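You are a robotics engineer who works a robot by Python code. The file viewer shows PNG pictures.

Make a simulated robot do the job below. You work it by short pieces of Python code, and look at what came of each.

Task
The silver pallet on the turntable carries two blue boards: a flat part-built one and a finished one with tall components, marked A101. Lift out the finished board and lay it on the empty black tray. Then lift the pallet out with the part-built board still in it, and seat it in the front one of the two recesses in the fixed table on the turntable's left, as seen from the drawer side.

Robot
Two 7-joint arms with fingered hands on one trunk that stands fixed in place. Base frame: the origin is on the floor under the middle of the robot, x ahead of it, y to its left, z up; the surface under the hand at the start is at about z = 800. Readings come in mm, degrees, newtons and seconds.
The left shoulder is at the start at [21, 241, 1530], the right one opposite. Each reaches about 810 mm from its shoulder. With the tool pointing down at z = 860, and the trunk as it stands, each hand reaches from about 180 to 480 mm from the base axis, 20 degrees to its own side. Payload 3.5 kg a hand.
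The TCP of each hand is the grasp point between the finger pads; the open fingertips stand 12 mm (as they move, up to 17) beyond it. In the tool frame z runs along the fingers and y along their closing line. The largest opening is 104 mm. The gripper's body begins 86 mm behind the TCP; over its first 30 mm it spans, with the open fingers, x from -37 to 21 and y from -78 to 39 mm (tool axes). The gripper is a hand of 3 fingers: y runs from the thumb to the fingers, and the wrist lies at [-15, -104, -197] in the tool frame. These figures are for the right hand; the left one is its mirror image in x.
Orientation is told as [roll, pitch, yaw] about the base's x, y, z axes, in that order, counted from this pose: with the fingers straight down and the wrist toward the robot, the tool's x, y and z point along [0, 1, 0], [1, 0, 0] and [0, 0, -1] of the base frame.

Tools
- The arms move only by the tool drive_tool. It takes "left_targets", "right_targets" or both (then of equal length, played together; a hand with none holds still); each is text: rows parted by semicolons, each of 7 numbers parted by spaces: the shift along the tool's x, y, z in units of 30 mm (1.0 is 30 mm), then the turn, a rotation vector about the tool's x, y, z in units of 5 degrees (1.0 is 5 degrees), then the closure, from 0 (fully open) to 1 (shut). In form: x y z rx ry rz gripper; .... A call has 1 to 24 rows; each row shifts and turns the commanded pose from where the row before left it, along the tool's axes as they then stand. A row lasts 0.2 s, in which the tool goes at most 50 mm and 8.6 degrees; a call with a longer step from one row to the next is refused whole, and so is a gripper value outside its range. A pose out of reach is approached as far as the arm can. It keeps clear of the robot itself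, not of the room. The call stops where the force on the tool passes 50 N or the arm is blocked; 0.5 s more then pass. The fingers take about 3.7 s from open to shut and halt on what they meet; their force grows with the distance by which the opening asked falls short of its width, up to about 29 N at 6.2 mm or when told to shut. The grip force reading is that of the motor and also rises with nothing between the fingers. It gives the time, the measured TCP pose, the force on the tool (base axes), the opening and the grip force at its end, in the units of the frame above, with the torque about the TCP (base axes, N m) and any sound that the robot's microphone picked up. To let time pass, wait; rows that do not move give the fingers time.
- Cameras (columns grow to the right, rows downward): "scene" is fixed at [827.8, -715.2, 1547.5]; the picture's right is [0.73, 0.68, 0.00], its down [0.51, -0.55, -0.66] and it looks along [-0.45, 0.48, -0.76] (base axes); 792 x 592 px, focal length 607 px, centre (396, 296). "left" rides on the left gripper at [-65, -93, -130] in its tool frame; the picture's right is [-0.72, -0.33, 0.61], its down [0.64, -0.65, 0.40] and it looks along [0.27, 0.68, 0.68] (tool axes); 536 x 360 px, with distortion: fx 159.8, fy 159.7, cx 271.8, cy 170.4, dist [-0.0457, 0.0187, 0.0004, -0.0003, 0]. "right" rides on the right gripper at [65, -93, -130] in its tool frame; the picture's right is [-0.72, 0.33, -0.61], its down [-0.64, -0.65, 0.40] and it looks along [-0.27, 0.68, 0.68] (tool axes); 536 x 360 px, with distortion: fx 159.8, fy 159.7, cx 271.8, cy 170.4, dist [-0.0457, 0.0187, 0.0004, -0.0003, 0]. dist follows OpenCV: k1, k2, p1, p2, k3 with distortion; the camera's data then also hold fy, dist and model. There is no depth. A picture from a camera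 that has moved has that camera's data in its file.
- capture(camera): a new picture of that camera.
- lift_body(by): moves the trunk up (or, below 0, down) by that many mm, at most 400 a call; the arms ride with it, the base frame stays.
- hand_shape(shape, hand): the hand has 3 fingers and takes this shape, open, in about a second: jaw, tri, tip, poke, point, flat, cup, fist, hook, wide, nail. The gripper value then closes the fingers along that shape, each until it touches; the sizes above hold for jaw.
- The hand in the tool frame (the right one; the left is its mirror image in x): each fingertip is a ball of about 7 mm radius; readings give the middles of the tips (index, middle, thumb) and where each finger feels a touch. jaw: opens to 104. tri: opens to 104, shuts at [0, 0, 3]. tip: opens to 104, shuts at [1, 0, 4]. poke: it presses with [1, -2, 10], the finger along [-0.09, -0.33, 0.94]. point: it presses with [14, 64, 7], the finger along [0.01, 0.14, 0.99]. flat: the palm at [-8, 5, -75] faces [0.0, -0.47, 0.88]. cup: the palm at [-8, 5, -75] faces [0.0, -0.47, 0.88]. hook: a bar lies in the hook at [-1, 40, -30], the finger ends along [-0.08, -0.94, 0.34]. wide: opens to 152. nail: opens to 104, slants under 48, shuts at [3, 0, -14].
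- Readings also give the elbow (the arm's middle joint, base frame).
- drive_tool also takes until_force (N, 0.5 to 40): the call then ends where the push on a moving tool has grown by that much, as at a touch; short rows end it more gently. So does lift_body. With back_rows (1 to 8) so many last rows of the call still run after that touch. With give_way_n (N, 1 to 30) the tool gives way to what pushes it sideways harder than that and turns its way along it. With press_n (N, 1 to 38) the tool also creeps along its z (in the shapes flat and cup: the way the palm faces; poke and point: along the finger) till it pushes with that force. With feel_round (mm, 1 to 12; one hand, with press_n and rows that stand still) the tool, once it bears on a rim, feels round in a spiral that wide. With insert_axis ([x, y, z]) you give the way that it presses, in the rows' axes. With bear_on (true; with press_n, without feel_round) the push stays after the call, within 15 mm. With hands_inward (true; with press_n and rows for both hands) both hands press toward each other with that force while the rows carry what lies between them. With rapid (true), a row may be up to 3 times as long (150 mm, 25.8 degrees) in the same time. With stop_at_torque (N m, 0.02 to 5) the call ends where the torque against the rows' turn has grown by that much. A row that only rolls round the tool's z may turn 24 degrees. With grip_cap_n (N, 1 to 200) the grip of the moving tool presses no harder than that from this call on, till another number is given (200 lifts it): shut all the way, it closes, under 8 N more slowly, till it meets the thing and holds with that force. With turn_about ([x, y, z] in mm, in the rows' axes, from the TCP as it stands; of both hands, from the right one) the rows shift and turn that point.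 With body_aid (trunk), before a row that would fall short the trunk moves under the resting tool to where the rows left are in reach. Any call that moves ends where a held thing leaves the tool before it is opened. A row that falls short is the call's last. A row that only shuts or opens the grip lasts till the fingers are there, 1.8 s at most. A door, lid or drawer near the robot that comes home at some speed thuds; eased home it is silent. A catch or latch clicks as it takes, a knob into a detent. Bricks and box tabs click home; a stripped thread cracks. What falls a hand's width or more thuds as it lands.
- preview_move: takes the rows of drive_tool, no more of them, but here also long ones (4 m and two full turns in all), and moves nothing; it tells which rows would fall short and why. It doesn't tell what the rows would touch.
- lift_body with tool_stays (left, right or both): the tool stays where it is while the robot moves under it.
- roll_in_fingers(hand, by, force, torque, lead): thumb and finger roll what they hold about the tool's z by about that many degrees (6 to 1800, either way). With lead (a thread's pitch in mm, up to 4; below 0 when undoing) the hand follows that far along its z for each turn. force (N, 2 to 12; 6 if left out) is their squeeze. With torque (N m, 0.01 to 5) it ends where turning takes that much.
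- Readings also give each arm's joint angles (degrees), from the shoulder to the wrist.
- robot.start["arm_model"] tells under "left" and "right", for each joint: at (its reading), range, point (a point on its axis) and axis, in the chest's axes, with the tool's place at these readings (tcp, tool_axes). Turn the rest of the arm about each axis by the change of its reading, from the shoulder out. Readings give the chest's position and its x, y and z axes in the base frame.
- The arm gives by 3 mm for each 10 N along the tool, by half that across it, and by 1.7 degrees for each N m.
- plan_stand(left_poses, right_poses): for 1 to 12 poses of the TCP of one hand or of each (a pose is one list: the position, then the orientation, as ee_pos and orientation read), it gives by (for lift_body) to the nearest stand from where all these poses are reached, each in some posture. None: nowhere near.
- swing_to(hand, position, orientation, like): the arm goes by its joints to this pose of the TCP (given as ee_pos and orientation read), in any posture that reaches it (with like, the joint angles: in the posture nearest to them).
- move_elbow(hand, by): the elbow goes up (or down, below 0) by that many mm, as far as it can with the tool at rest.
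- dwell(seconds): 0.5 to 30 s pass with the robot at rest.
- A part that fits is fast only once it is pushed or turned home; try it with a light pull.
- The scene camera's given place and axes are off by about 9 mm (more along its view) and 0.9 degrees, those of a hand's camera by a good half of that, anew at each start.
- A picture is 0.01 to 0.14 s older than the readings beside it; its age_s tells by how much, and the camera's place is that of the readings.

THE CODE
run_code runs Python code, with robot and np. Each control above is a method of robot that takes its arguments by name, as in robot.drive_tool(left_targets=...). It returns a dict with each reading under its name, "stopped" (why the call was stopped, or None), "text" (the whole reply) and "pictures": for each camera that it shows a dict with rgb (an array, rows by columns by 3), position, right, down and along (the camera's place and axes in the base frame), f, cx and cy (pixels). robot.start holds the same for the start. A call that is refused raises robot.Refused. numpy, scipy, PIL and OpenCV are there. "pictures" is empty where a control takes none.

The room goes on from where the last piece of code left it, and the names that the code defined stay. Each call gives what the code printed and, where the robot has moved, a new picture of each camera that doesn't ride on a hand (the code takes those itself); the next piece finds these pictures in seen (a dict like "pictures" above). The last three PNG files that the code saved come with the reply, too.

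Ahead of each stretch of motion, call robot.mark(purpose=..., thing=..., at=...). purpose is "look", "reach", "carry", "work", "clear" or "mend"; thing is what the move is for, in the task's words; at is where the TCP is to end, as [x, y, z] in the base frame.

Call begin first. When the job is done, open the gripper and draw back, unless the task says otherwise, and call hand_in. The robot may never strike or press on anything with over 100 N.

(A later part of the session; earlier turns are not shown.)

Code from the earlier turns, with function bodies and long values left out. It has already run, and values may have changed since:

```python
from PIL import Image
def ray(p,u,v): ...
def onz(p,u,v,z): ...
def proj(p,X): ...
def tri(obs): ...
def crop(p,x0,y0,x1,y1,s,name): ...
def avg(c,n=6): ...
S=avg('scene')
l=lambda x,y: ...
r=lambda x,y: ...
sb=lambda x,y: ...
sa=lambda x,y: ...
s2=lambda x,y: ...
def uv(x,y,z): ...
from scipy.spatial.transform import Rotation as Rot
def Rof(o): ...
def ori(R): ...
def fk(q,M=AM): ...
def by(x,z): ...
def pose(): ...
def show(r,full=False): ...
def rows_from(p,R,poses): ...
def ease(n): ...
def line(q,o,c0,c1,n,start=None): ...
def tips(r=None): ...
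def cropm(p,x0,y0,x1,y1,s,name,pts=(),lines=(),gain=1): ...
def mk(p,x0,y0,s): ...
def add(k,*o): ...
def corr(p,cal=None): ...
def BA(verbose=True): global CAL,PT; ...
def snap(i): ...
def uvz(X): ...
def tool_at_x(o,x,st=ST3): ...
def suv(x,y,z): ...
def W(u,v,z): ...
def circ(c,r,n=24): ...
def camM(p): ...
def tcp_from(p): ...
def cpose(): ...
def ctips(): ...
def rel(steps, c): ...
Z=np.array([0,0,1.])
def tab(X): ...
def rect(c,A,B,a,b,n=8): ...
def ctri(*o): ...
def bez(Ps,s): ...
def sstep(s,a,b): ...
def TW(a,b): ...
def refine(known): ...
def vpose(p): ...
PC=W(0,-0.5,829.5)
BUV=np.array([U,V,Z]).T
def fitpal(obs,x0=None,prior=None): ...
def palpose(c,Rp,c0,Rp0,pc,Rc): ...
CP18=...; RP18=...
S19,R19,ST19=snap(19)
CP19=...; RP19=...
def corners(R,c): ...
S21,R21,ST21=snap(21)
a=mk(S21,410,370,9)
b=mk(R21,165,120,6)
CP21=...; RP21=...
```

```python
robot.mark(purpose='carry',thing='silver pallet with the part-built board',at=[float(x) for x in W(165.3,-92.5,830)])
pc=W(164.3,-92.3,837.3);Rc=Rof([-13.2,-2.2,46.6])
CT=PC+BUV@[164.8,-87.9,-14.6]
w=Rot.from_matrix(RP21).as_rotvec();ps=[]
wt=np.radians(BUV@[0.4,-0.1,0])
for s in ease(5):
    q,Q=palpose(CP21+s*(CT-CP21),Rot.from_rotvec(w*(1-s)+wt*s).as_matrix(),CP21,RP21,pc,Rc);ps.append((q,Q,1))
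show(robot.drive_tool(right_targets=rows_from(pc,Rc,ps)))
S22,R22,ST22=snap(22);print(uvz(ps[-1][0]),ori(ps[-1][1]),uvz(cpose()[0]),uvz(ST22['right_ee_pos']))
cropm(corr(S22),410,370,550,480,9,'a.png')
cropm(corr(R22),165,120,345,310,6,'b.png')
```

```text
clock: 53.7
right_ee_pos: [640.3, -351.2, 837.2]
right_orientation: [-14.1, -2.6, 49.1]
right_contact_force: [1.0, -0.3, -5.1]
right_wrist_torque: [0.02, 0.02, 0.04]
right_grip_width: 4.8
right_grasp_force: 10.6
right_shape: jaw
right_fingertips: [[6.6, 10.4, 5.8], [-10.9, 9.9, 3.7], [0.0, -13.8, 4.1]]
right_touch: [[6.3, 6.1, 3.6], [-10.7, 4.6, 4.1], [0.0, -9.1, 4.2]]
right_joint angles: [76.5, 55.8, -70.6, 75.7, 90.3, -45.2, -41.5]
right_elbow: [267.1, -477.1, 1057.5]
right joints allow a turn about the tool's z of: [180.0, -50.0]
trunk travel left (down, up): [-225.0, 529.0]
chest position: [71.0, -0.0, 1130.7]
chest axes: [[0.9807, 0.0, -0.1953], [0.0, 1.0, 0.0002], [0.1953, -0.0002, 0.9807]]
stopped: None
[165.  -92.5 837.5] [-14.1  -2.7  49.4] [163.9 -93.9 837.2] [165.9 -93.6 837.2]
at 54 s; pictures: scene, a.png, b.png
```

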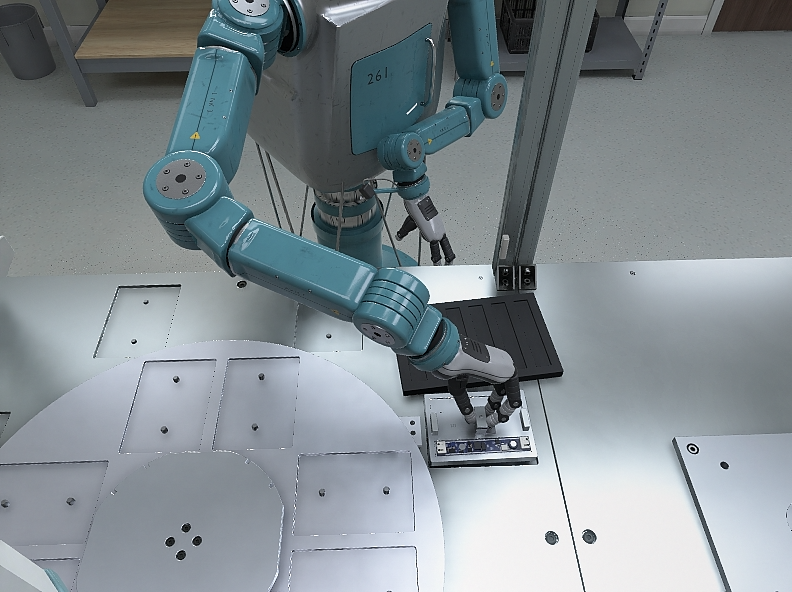

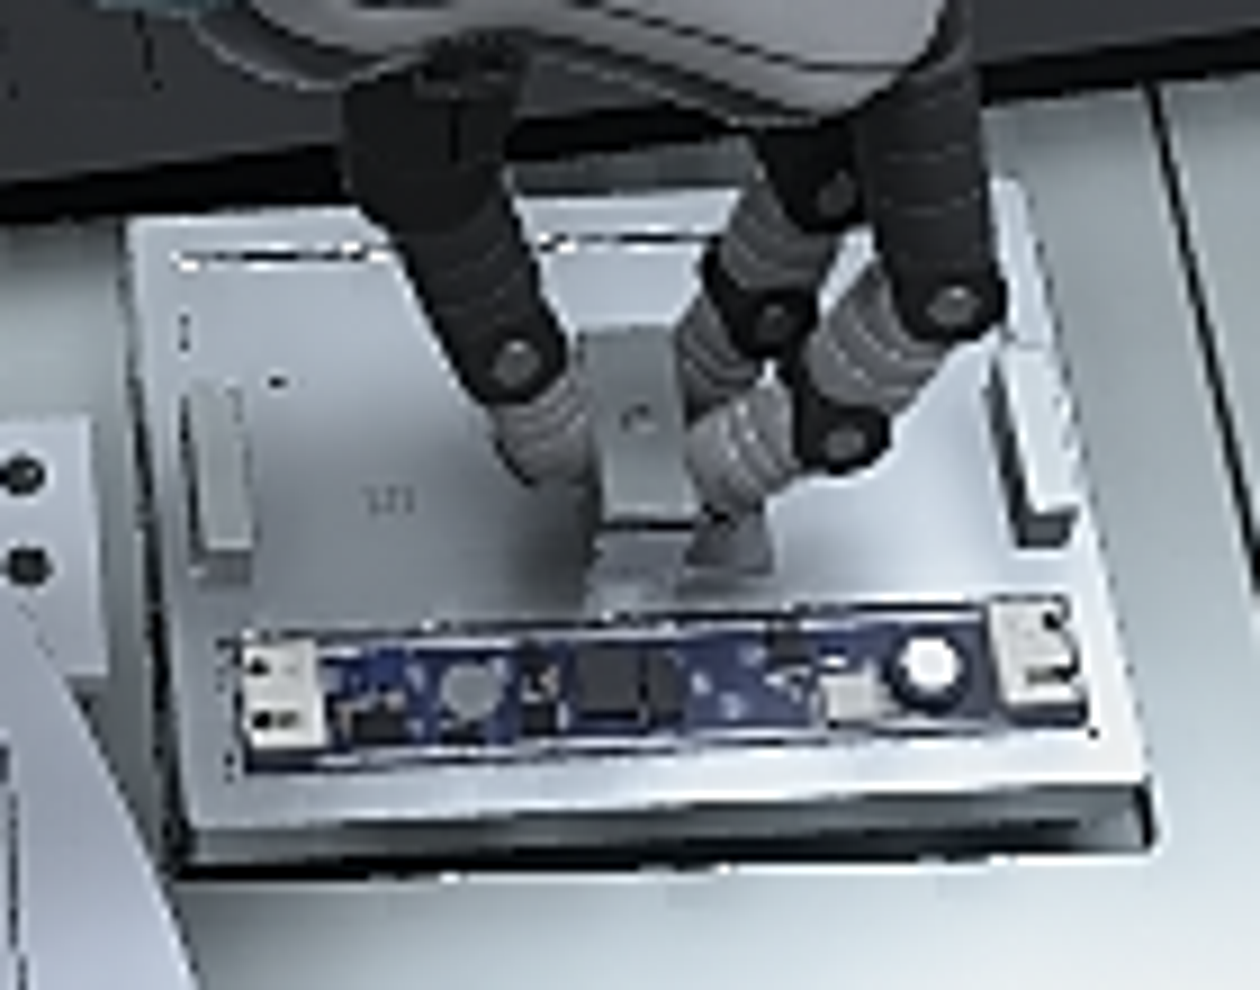

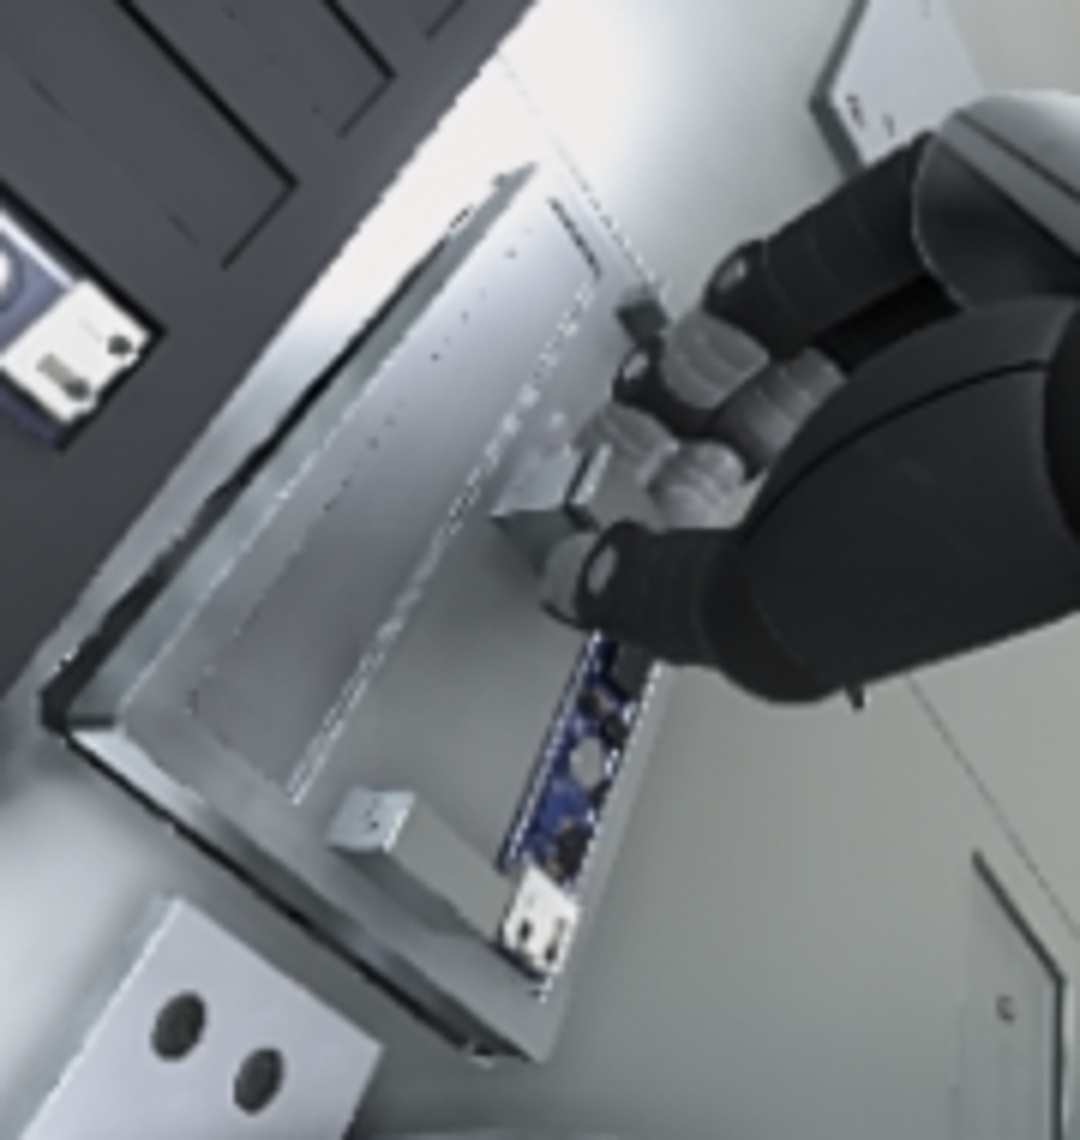

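```python
a=mk(S22,410,370,9);b=mk(R22,165,120,6)
refine([(b(179,1025),PT['h1']),(b(259,1080),PT['h2']),(b(826,95),PT['pl1']),(b(34,708),PT['rc3'])])
RP22,CP22=fitpal([('g1',a(258,666)),('g1',b(525,931)),('g2',a(263,719)),('g2',b(550,953)),('pk1',a(177,257)),('pk1',b(183,712)),('pk2',b(552,197)),('f1',a(1052,621)),('f2',a(1064,672)),('fcap',a(930,659)),('pad',a(471,692)),('pad',b(588,760)),('hand',a(639,419))],[165,-88,-10,0,0,0])
print(corners(RP22,CP22))
```

```text
refine [-0.12, -0.35, 0.69, -0.01, -0.02, 0.01] [-0.1, 0.3, -0.2, -0.1, -0.4, 0.2, 0.3, -0.3]
pallet shift uvz [163.7 -89.7 -15.7] rot about U,V,Z [2.41, -0.08, 2.0] sd [0.09, 0.12, 0.17, 0.28, 0.18, 0.1]
[-0.2, 0.2, -0.2, 0.4, 0.2, 0.3, 0.0, 0.1, 0.2, 0.6, 0.6, -0.7, -0.4, -0.2, -0.2, -0.3, -0.4, -0.4, -0.1, -0.0, -0.1, -0.3, -0.1, 0.6, 0.3, -0.1]
[[  92.7 -137.8  802.4]
 [ 230.6 -142.6  802.3]
 [ 234.   -44.8  798.2]
 [  96.1  -40.   798.3]]
at 54 s; pictures: none, as the robot has not moved
```

```python
pc=W(164.8,-93.4,837.2);Rc=Rof([-14.1,-2.6,49.1])
ps=[]
for s,dz in [(.25,0),(.6,-.3),(.9,-.7),(1,-1.2)]+[(1,-1.2-.9*i) for i in range(1,13)]:
    c=CP22+BUV@[1.0*s,2.2*s,dz]
    q,Q=palpose(c,Rot.from_rotvec([0,0,np.radians(-1.7*s)]).as_matrix()@RP22,CP22,RP22,pc,Rc);ps.append((q,Q,1))
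show(robot.drive_tool(right_targets=rows_from(pc,Rc,ps),until_force=5.5))
S23,R23,ST23=snap(23);print(uvz(cpose()[0]),uvz(ST23['right_ee_pos']))
cropm(corr(S23),410,370,550,480,9,'a.png')
cropm(corr(R23),165,120,345,310,6,'b.png')
```

```text
clock: 57.6
right_ee_pos: [641.9, -353.3, 828.4]
right_orientation: [-14.0, -2.5, 47.8]
right_contact_force: [-2.7, 0.5, -3.2]
right_wrist_torque: [0.02, 0.02, -0.02]
right_grip_width: 5.8
right_grasp_force: 10.8
right_shape: jaw
right_fingertips: [[7.3, 10.0, 4.3], [-10.9, 9.9, 3.7], [0.5, -13.2, 3.4]]
right_touch: [[6.6, 5.5, 4.5], [-10.8, 4.7, 3.9], [0.4, -8.8, 4.4]]
right_joint angles: [75.7, 55.1, -70.6, 74.8, 89.0, -44.2, -39.9]
right_elbow: [271.4, -473.5, 1051.5]
right joints allow a turn about the tool's z of: [180.0, -50.0]
trunk travel left (down, up): [-225.0, 529.0]
chest position: [70.7, 0.2, 1130.7]
chest axes: [[0.9808, 0.0, -0.195], [0.0, 1.0, 0.0], [0.195, 0.0, 0.9808]]
stopped in row 16 (right hand): the force on the tool changed by as much as was asked; the commanded pose now lies on the row's line, as far along as the tool got
stopped: stopped in row 16 (right hand): the force on the tool changed by as much as was asked; the commanded pose now lies on the row's line, as far along as the tool got
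[166.4 -92.4 827.7] [165.5 -91.  828.4]
at 58 s; pictures: scene, a.png, b.png
```

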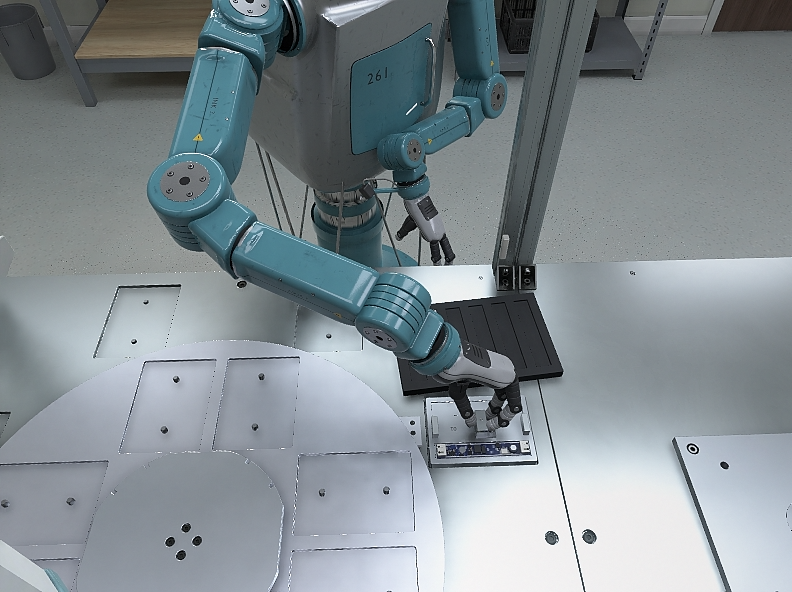

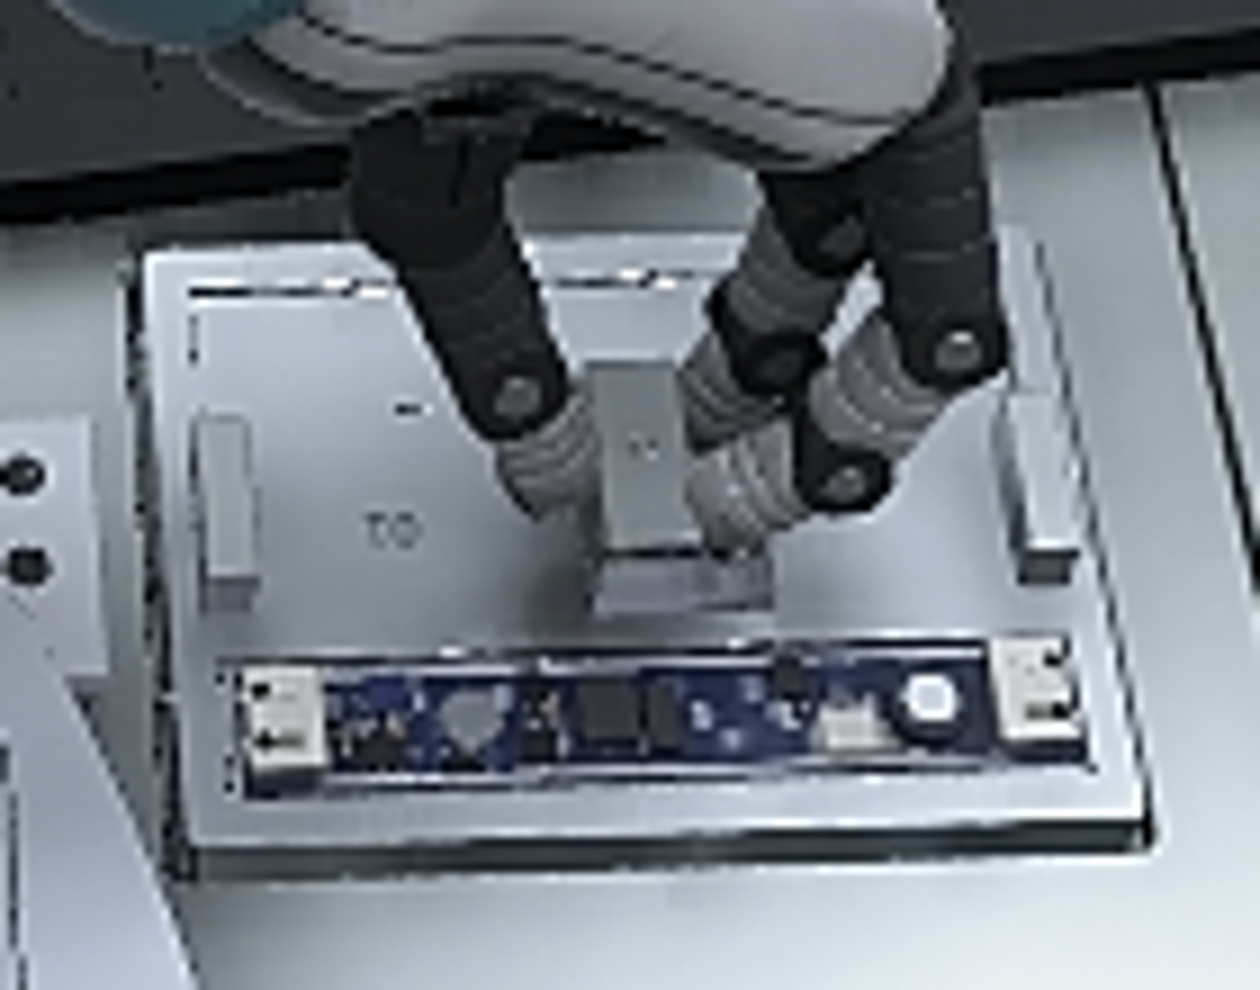

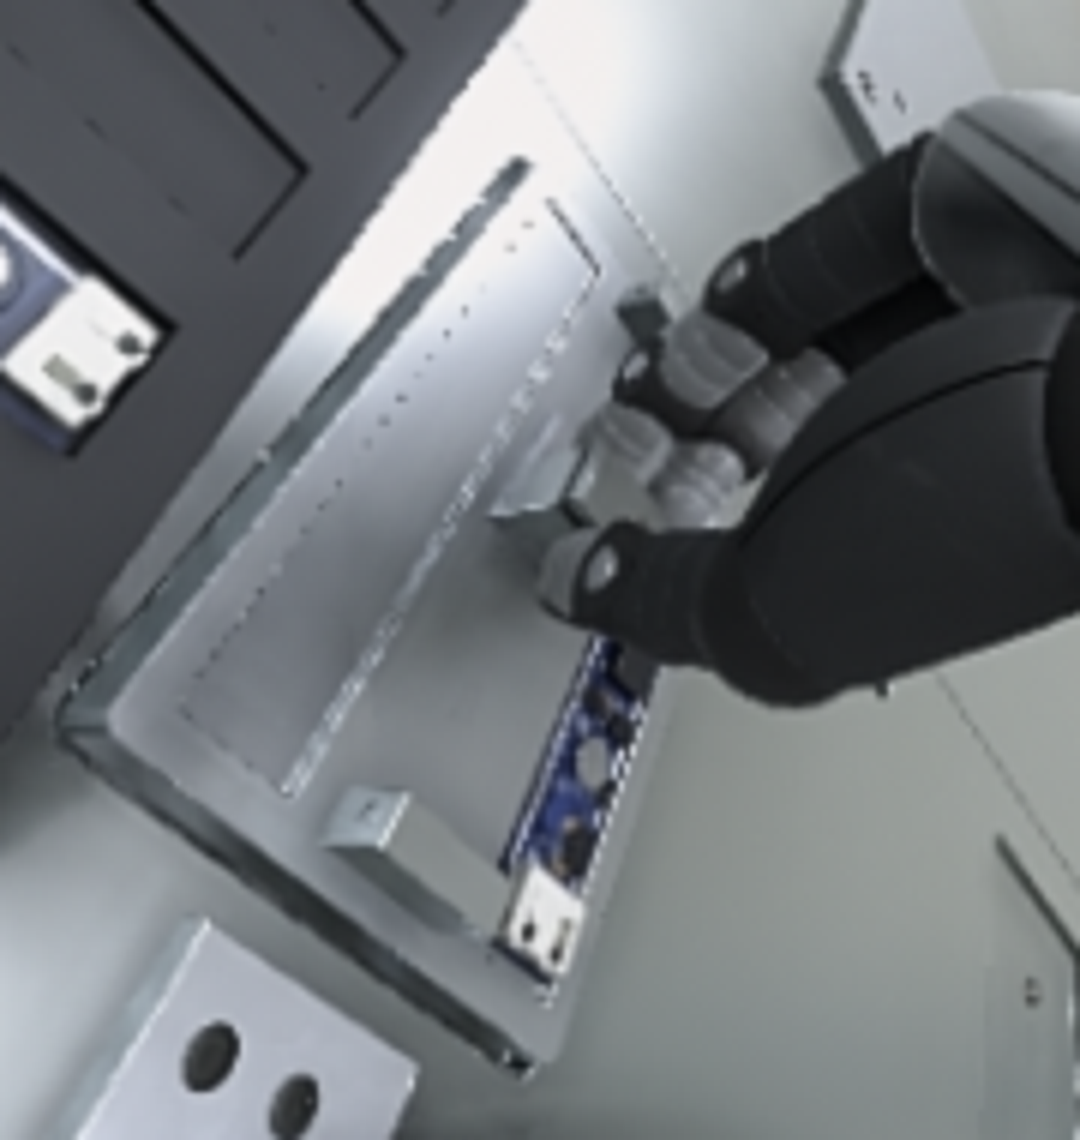

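```python
a=mk(S23,410,370,9);b=mk(R23,165,120,6)
refine([(b(211,1057),PT['h1']),(b(294,1107),PT['h2']),(b(835,73),PT['pl1']),(b(48,724),PT['rc3'])])
RP23,CP23=fitpal([('g1',a(260,690)),('g1',b(528,930)),('g2',a(266,740)),('g2',b(558,956)),('pk1',a(190,288)),('pk1',b(178,712)),('pk2',b(548,197)),('f1',a(1052,659)),('f2',a(1061,709)),('fcap',a(930,695)),('pad',a(473,719)),('pad',b(594,762)),('hand',a(643,447))],[165,-88,-10,0,0,0])
print(corners(RP23,CP23))
```

```text
refine [0.22, 0.43, -0.35, 0.02, 0.01, -0.02] [-0.2, -0.0, -0.1, 0.0, 0.0, -0.4, 0.3, 0.2]
pallet shift uvz [165.  -88.4 -23.7] rot about U,V,Z [0.54, 0.06, 0.66] sd [0.09, 0.12, 0.17, 0.28, 0.19, 0.1]
[-0.3, 0.0, 0.3, 0.6, -0.2, 0.4, -0.1, -0.3, 0.1, 0.6, 0.4, -0.7, -0.3, -0.3, -0.2, -0.2, -0.2, -0.3, -0.2, -0.0, -0.3, -0.3, -0.0, 0.1, 0.2, 0.3]
[[  95.1 -137.7  792.6]
 [ 233.1 -139.3  792.8]
 [ 234.2  -41.3  791.9]
 [  96.2  -39.7  791.7]]
at 58 s; pictures: none, as the robot has not moved
```

```python
robot.mark(purpose='clear',thing='silver pallet',at=[545,-385,950])
show(robot.drive_tool(right_targets=rel([-Z*.8,Z*0,Z*0],[1,.7,.7])))
S24,R24,ST24=snap(24);print(uvz(cpose()[0]),uvz(ST24['right_ee_pos']))
cropm(corr(S24),410,370,550,480,9,'a.png')
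cropm(corr(R24),165,120,345,310,6,'b.png')
```

```text
clock: 59.3
right_ee_pos: [643.3, -352.7, 827.2]
right_orientation: [-14.0, -2.5, 47.8]
right_contact_force: [0.4, -0.2, 0.2]
right_mean force: [0.07, -0.19, 0.03]
right_wrist_torque: [0.03, 0.0, 0.0]
right_grip_width: 30.6
right_grasp_force: 0.1
right_shape: jaw
right_fingertips: [[5.9, 22.6, 3.3], [-11.0, 21.5, 4.3], [0.2, -24.1, 2.4]]
right_joint angles: [75.6, 54.8, -70.6, 74.4, 89.0, -44.0, -40.1]
right_elbow: [273.4, -470.1, 1050.6]
right joints allow a turn about the tool's z of: [180.0, -50.0]
trunk travel left (down, up): [-225.0, 529.0]
chest position: [70.7, 0.2, 1130.7]
chest axes: [[0.9808, 0.0, -0.195], [0.0, 1.0, 0.0], [0.195, 0.0, 0.9808]]
stopped: None
[166.2 -90.5 826.5] [166.9 -90.5 827.2]
at 59 s; pictures: scene, a.png, b.png
```

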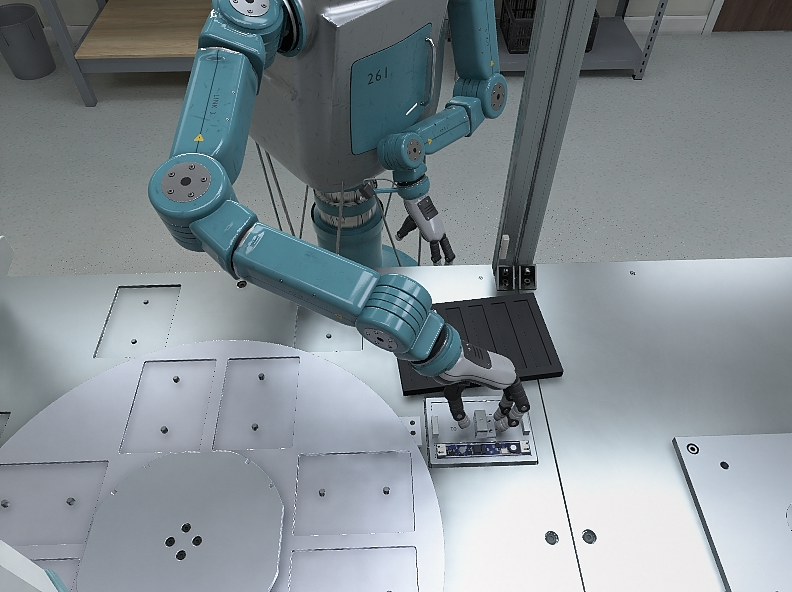

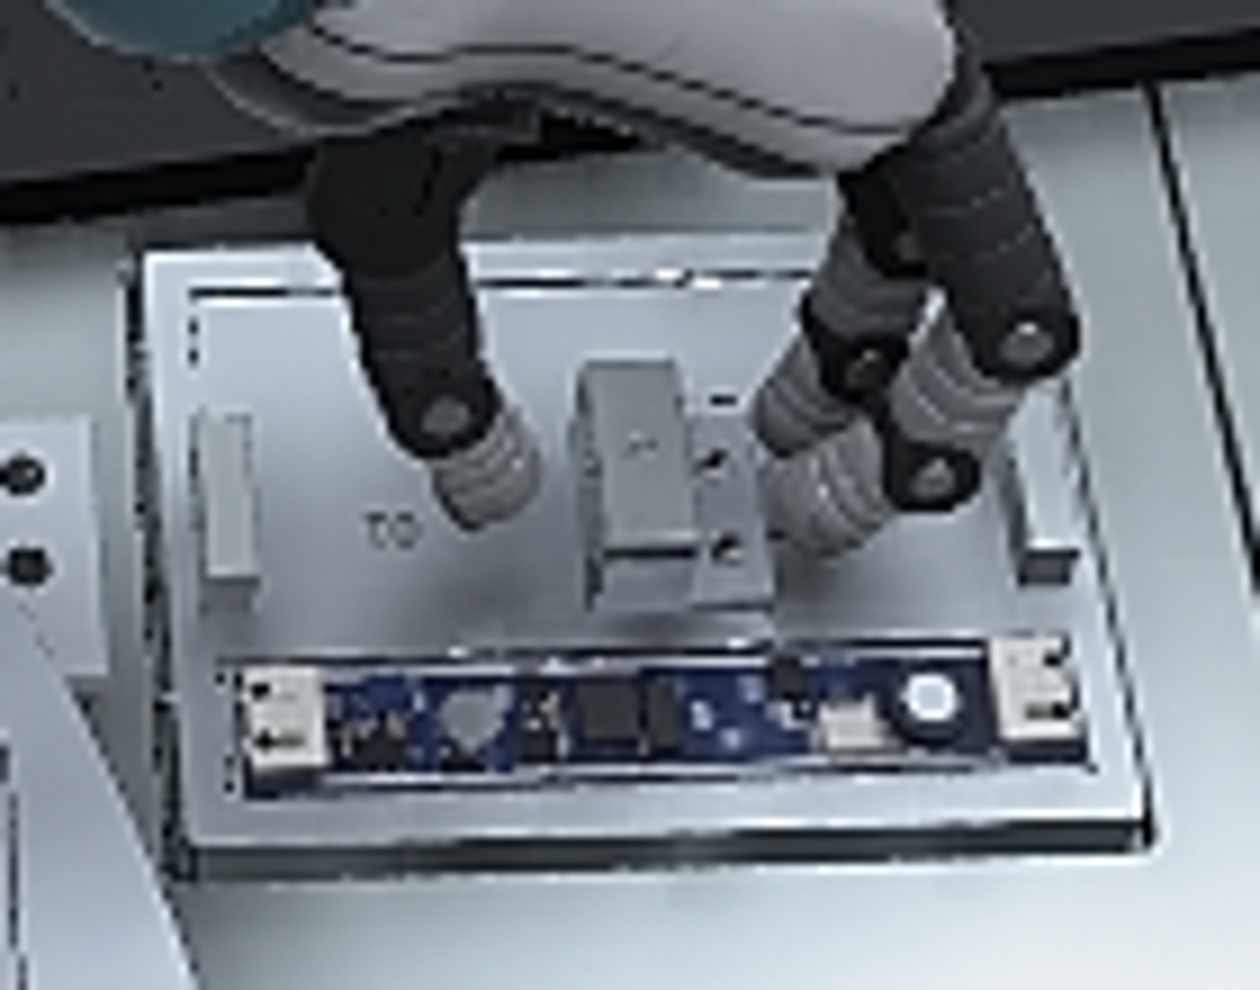

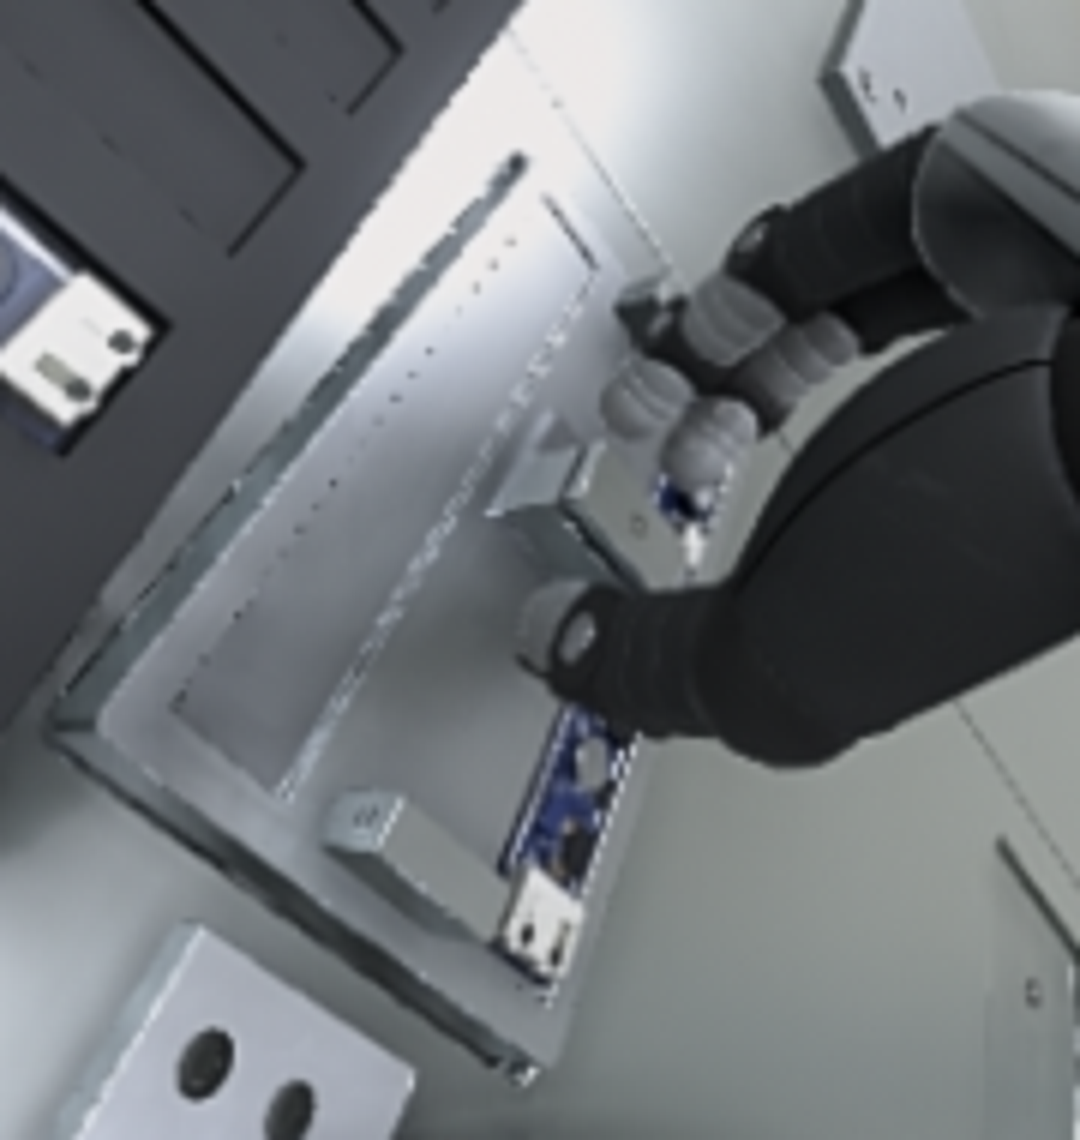

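```python
pc=W(166.4,-90.8,826.9);Rc=Rof([-14,-2.5,47.8]);E=np.array([520,-410,950.]);Re=Rof([0,0,25])
w=Rot.from_matrix(Rc.T@Re).as_rotvec()
ps=[(bez([pc,pc+Z*70,pc+Z*110+(E-pc)*[.2,.2,0],E],s),Rc@Rot.from_rotvec(sstep(s,.15,1)*w).as_matrix(),.7 if i<2 else 0) for i,s in enumerate(ease(12))]
rows=rows_from(pc,Rc,ps)
pv=robot.preview_move(right_targets=rows)['text'];print(pv)
if pv.startswith('every row'):
    robot.mark(purpose='clear',thing='silver pallet',at=E.tolist())
    show(robot.drive_tool(right_targets=rows,grip_cap_n=200))
S25,R25,ST25=snap(25)
cropm(corr(S25),380,280,580,480,6,'a.png',gain=1.3)
crop(R25,120,40,360,240,5,'b.png')
Image.fromarray(np.clip(np.abs(S25['rgb'].astype(int)-S['rgb'])*3,0,255).astype(np.uint8)).resize((1188,888)).save('c.png')
```

```text
every row is in reach
right fingertips at the last pose, as now bent (base frame): [[537.0, -395.0, 946.0], [544.0, -410.0, 946.0], [497.0, -420.0, 947.0]]
clock: 62.2
right_ee_pos: [518.1, -409.6, 950.4]
right_orientation: [0.1, -0.6, 24.8]
right_contact_force: [-0.5, -0.2, 0.4]
right_wrist_torque: [0.01, -0.02, 0.0]
right_grip_width: 97.7
right_grasp_force: 0.0
right_shape: jaw
right_fingertips: [[6.6, 57.9, 2.8], [-10.9, 59.0, 4.2], [0.0, -60.1, 1.0]]
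right_joint angles: [81.0, 81.9, -63.9, 102.5, 92.1, -59.1, -5.7]
right_elbow: [157.4, -533.8, 1114.1]
right joints allow a turn about the tool's z of: [180.0, -150.0]
trunk travel left (down, up): [-225.0, 529.0]
chest position: [70.7, 0.2, 1130.7]
chest axes: [[0.9808, 0.0, -0.195], [0.0, 1.0, 0.0], [0.195, 0.0, 0.9808]]
stopped: None
at 63 s; pictures: scene, a.png, b.png, c.png
```

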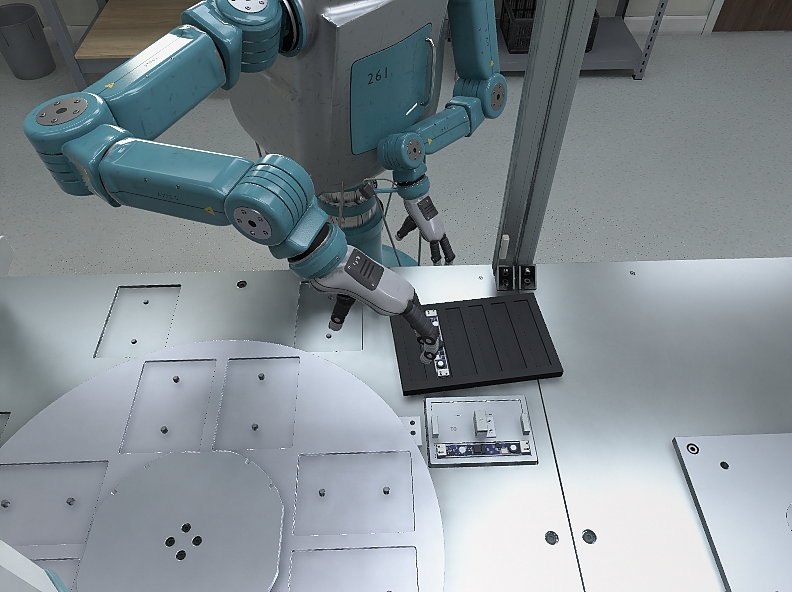

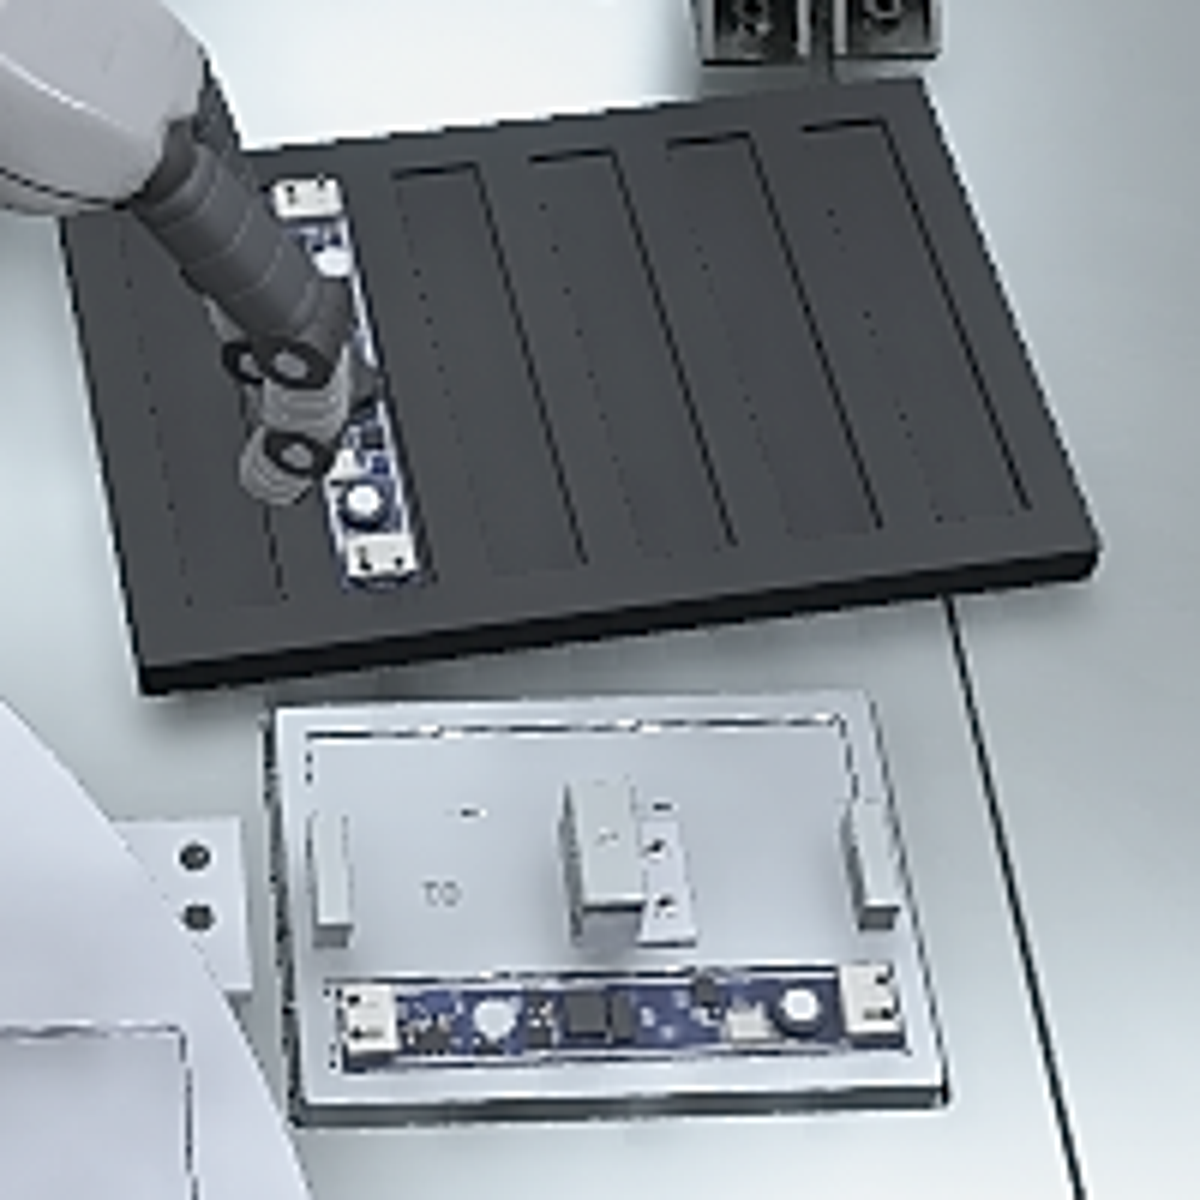

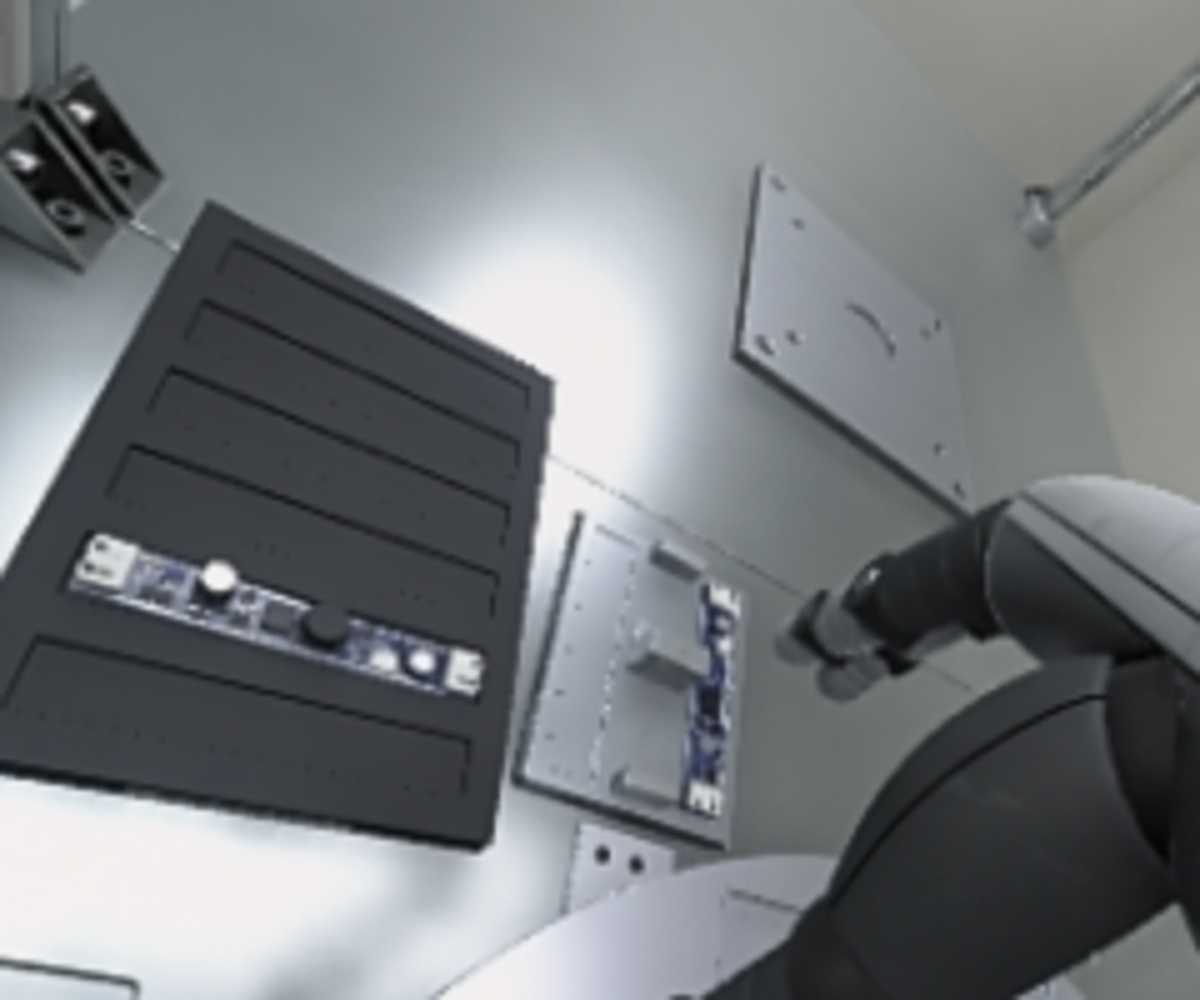

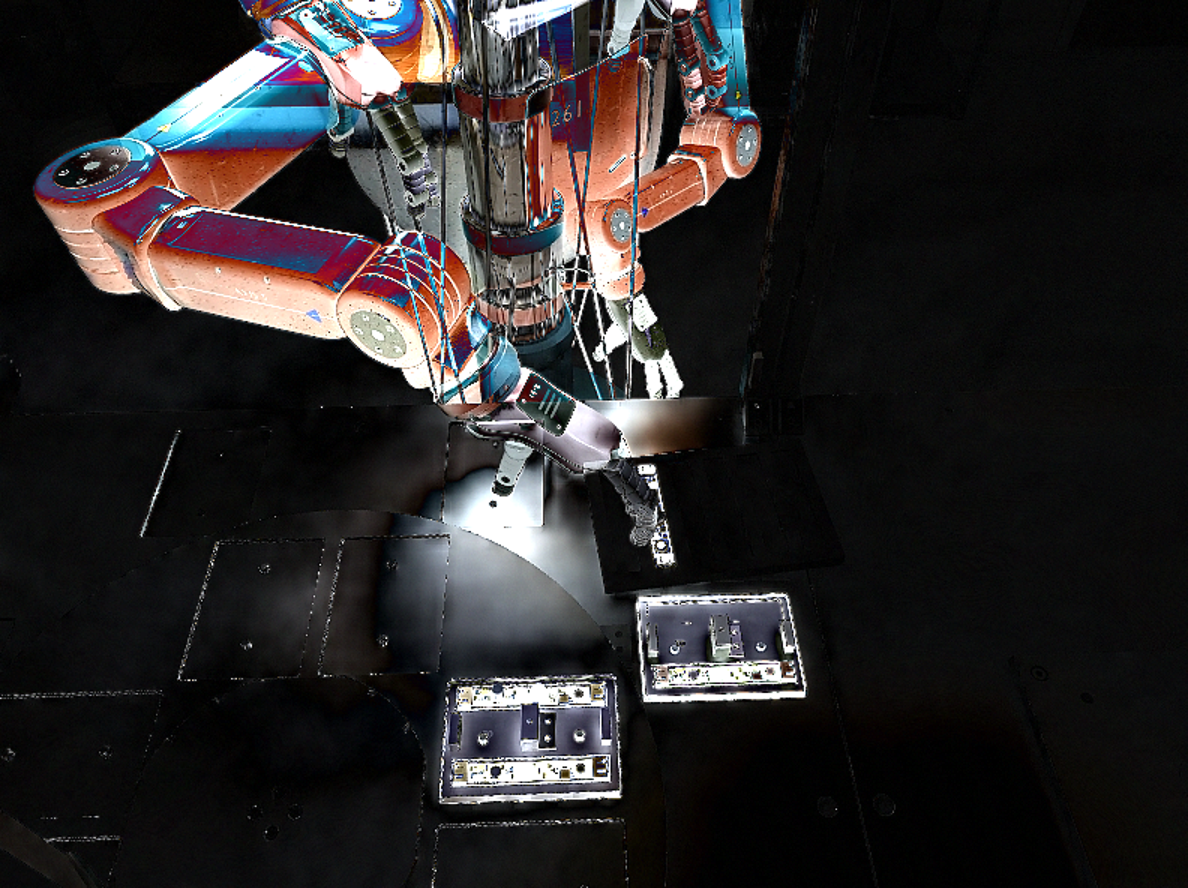

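Request:
hand_in()

```text
Handed in.
```

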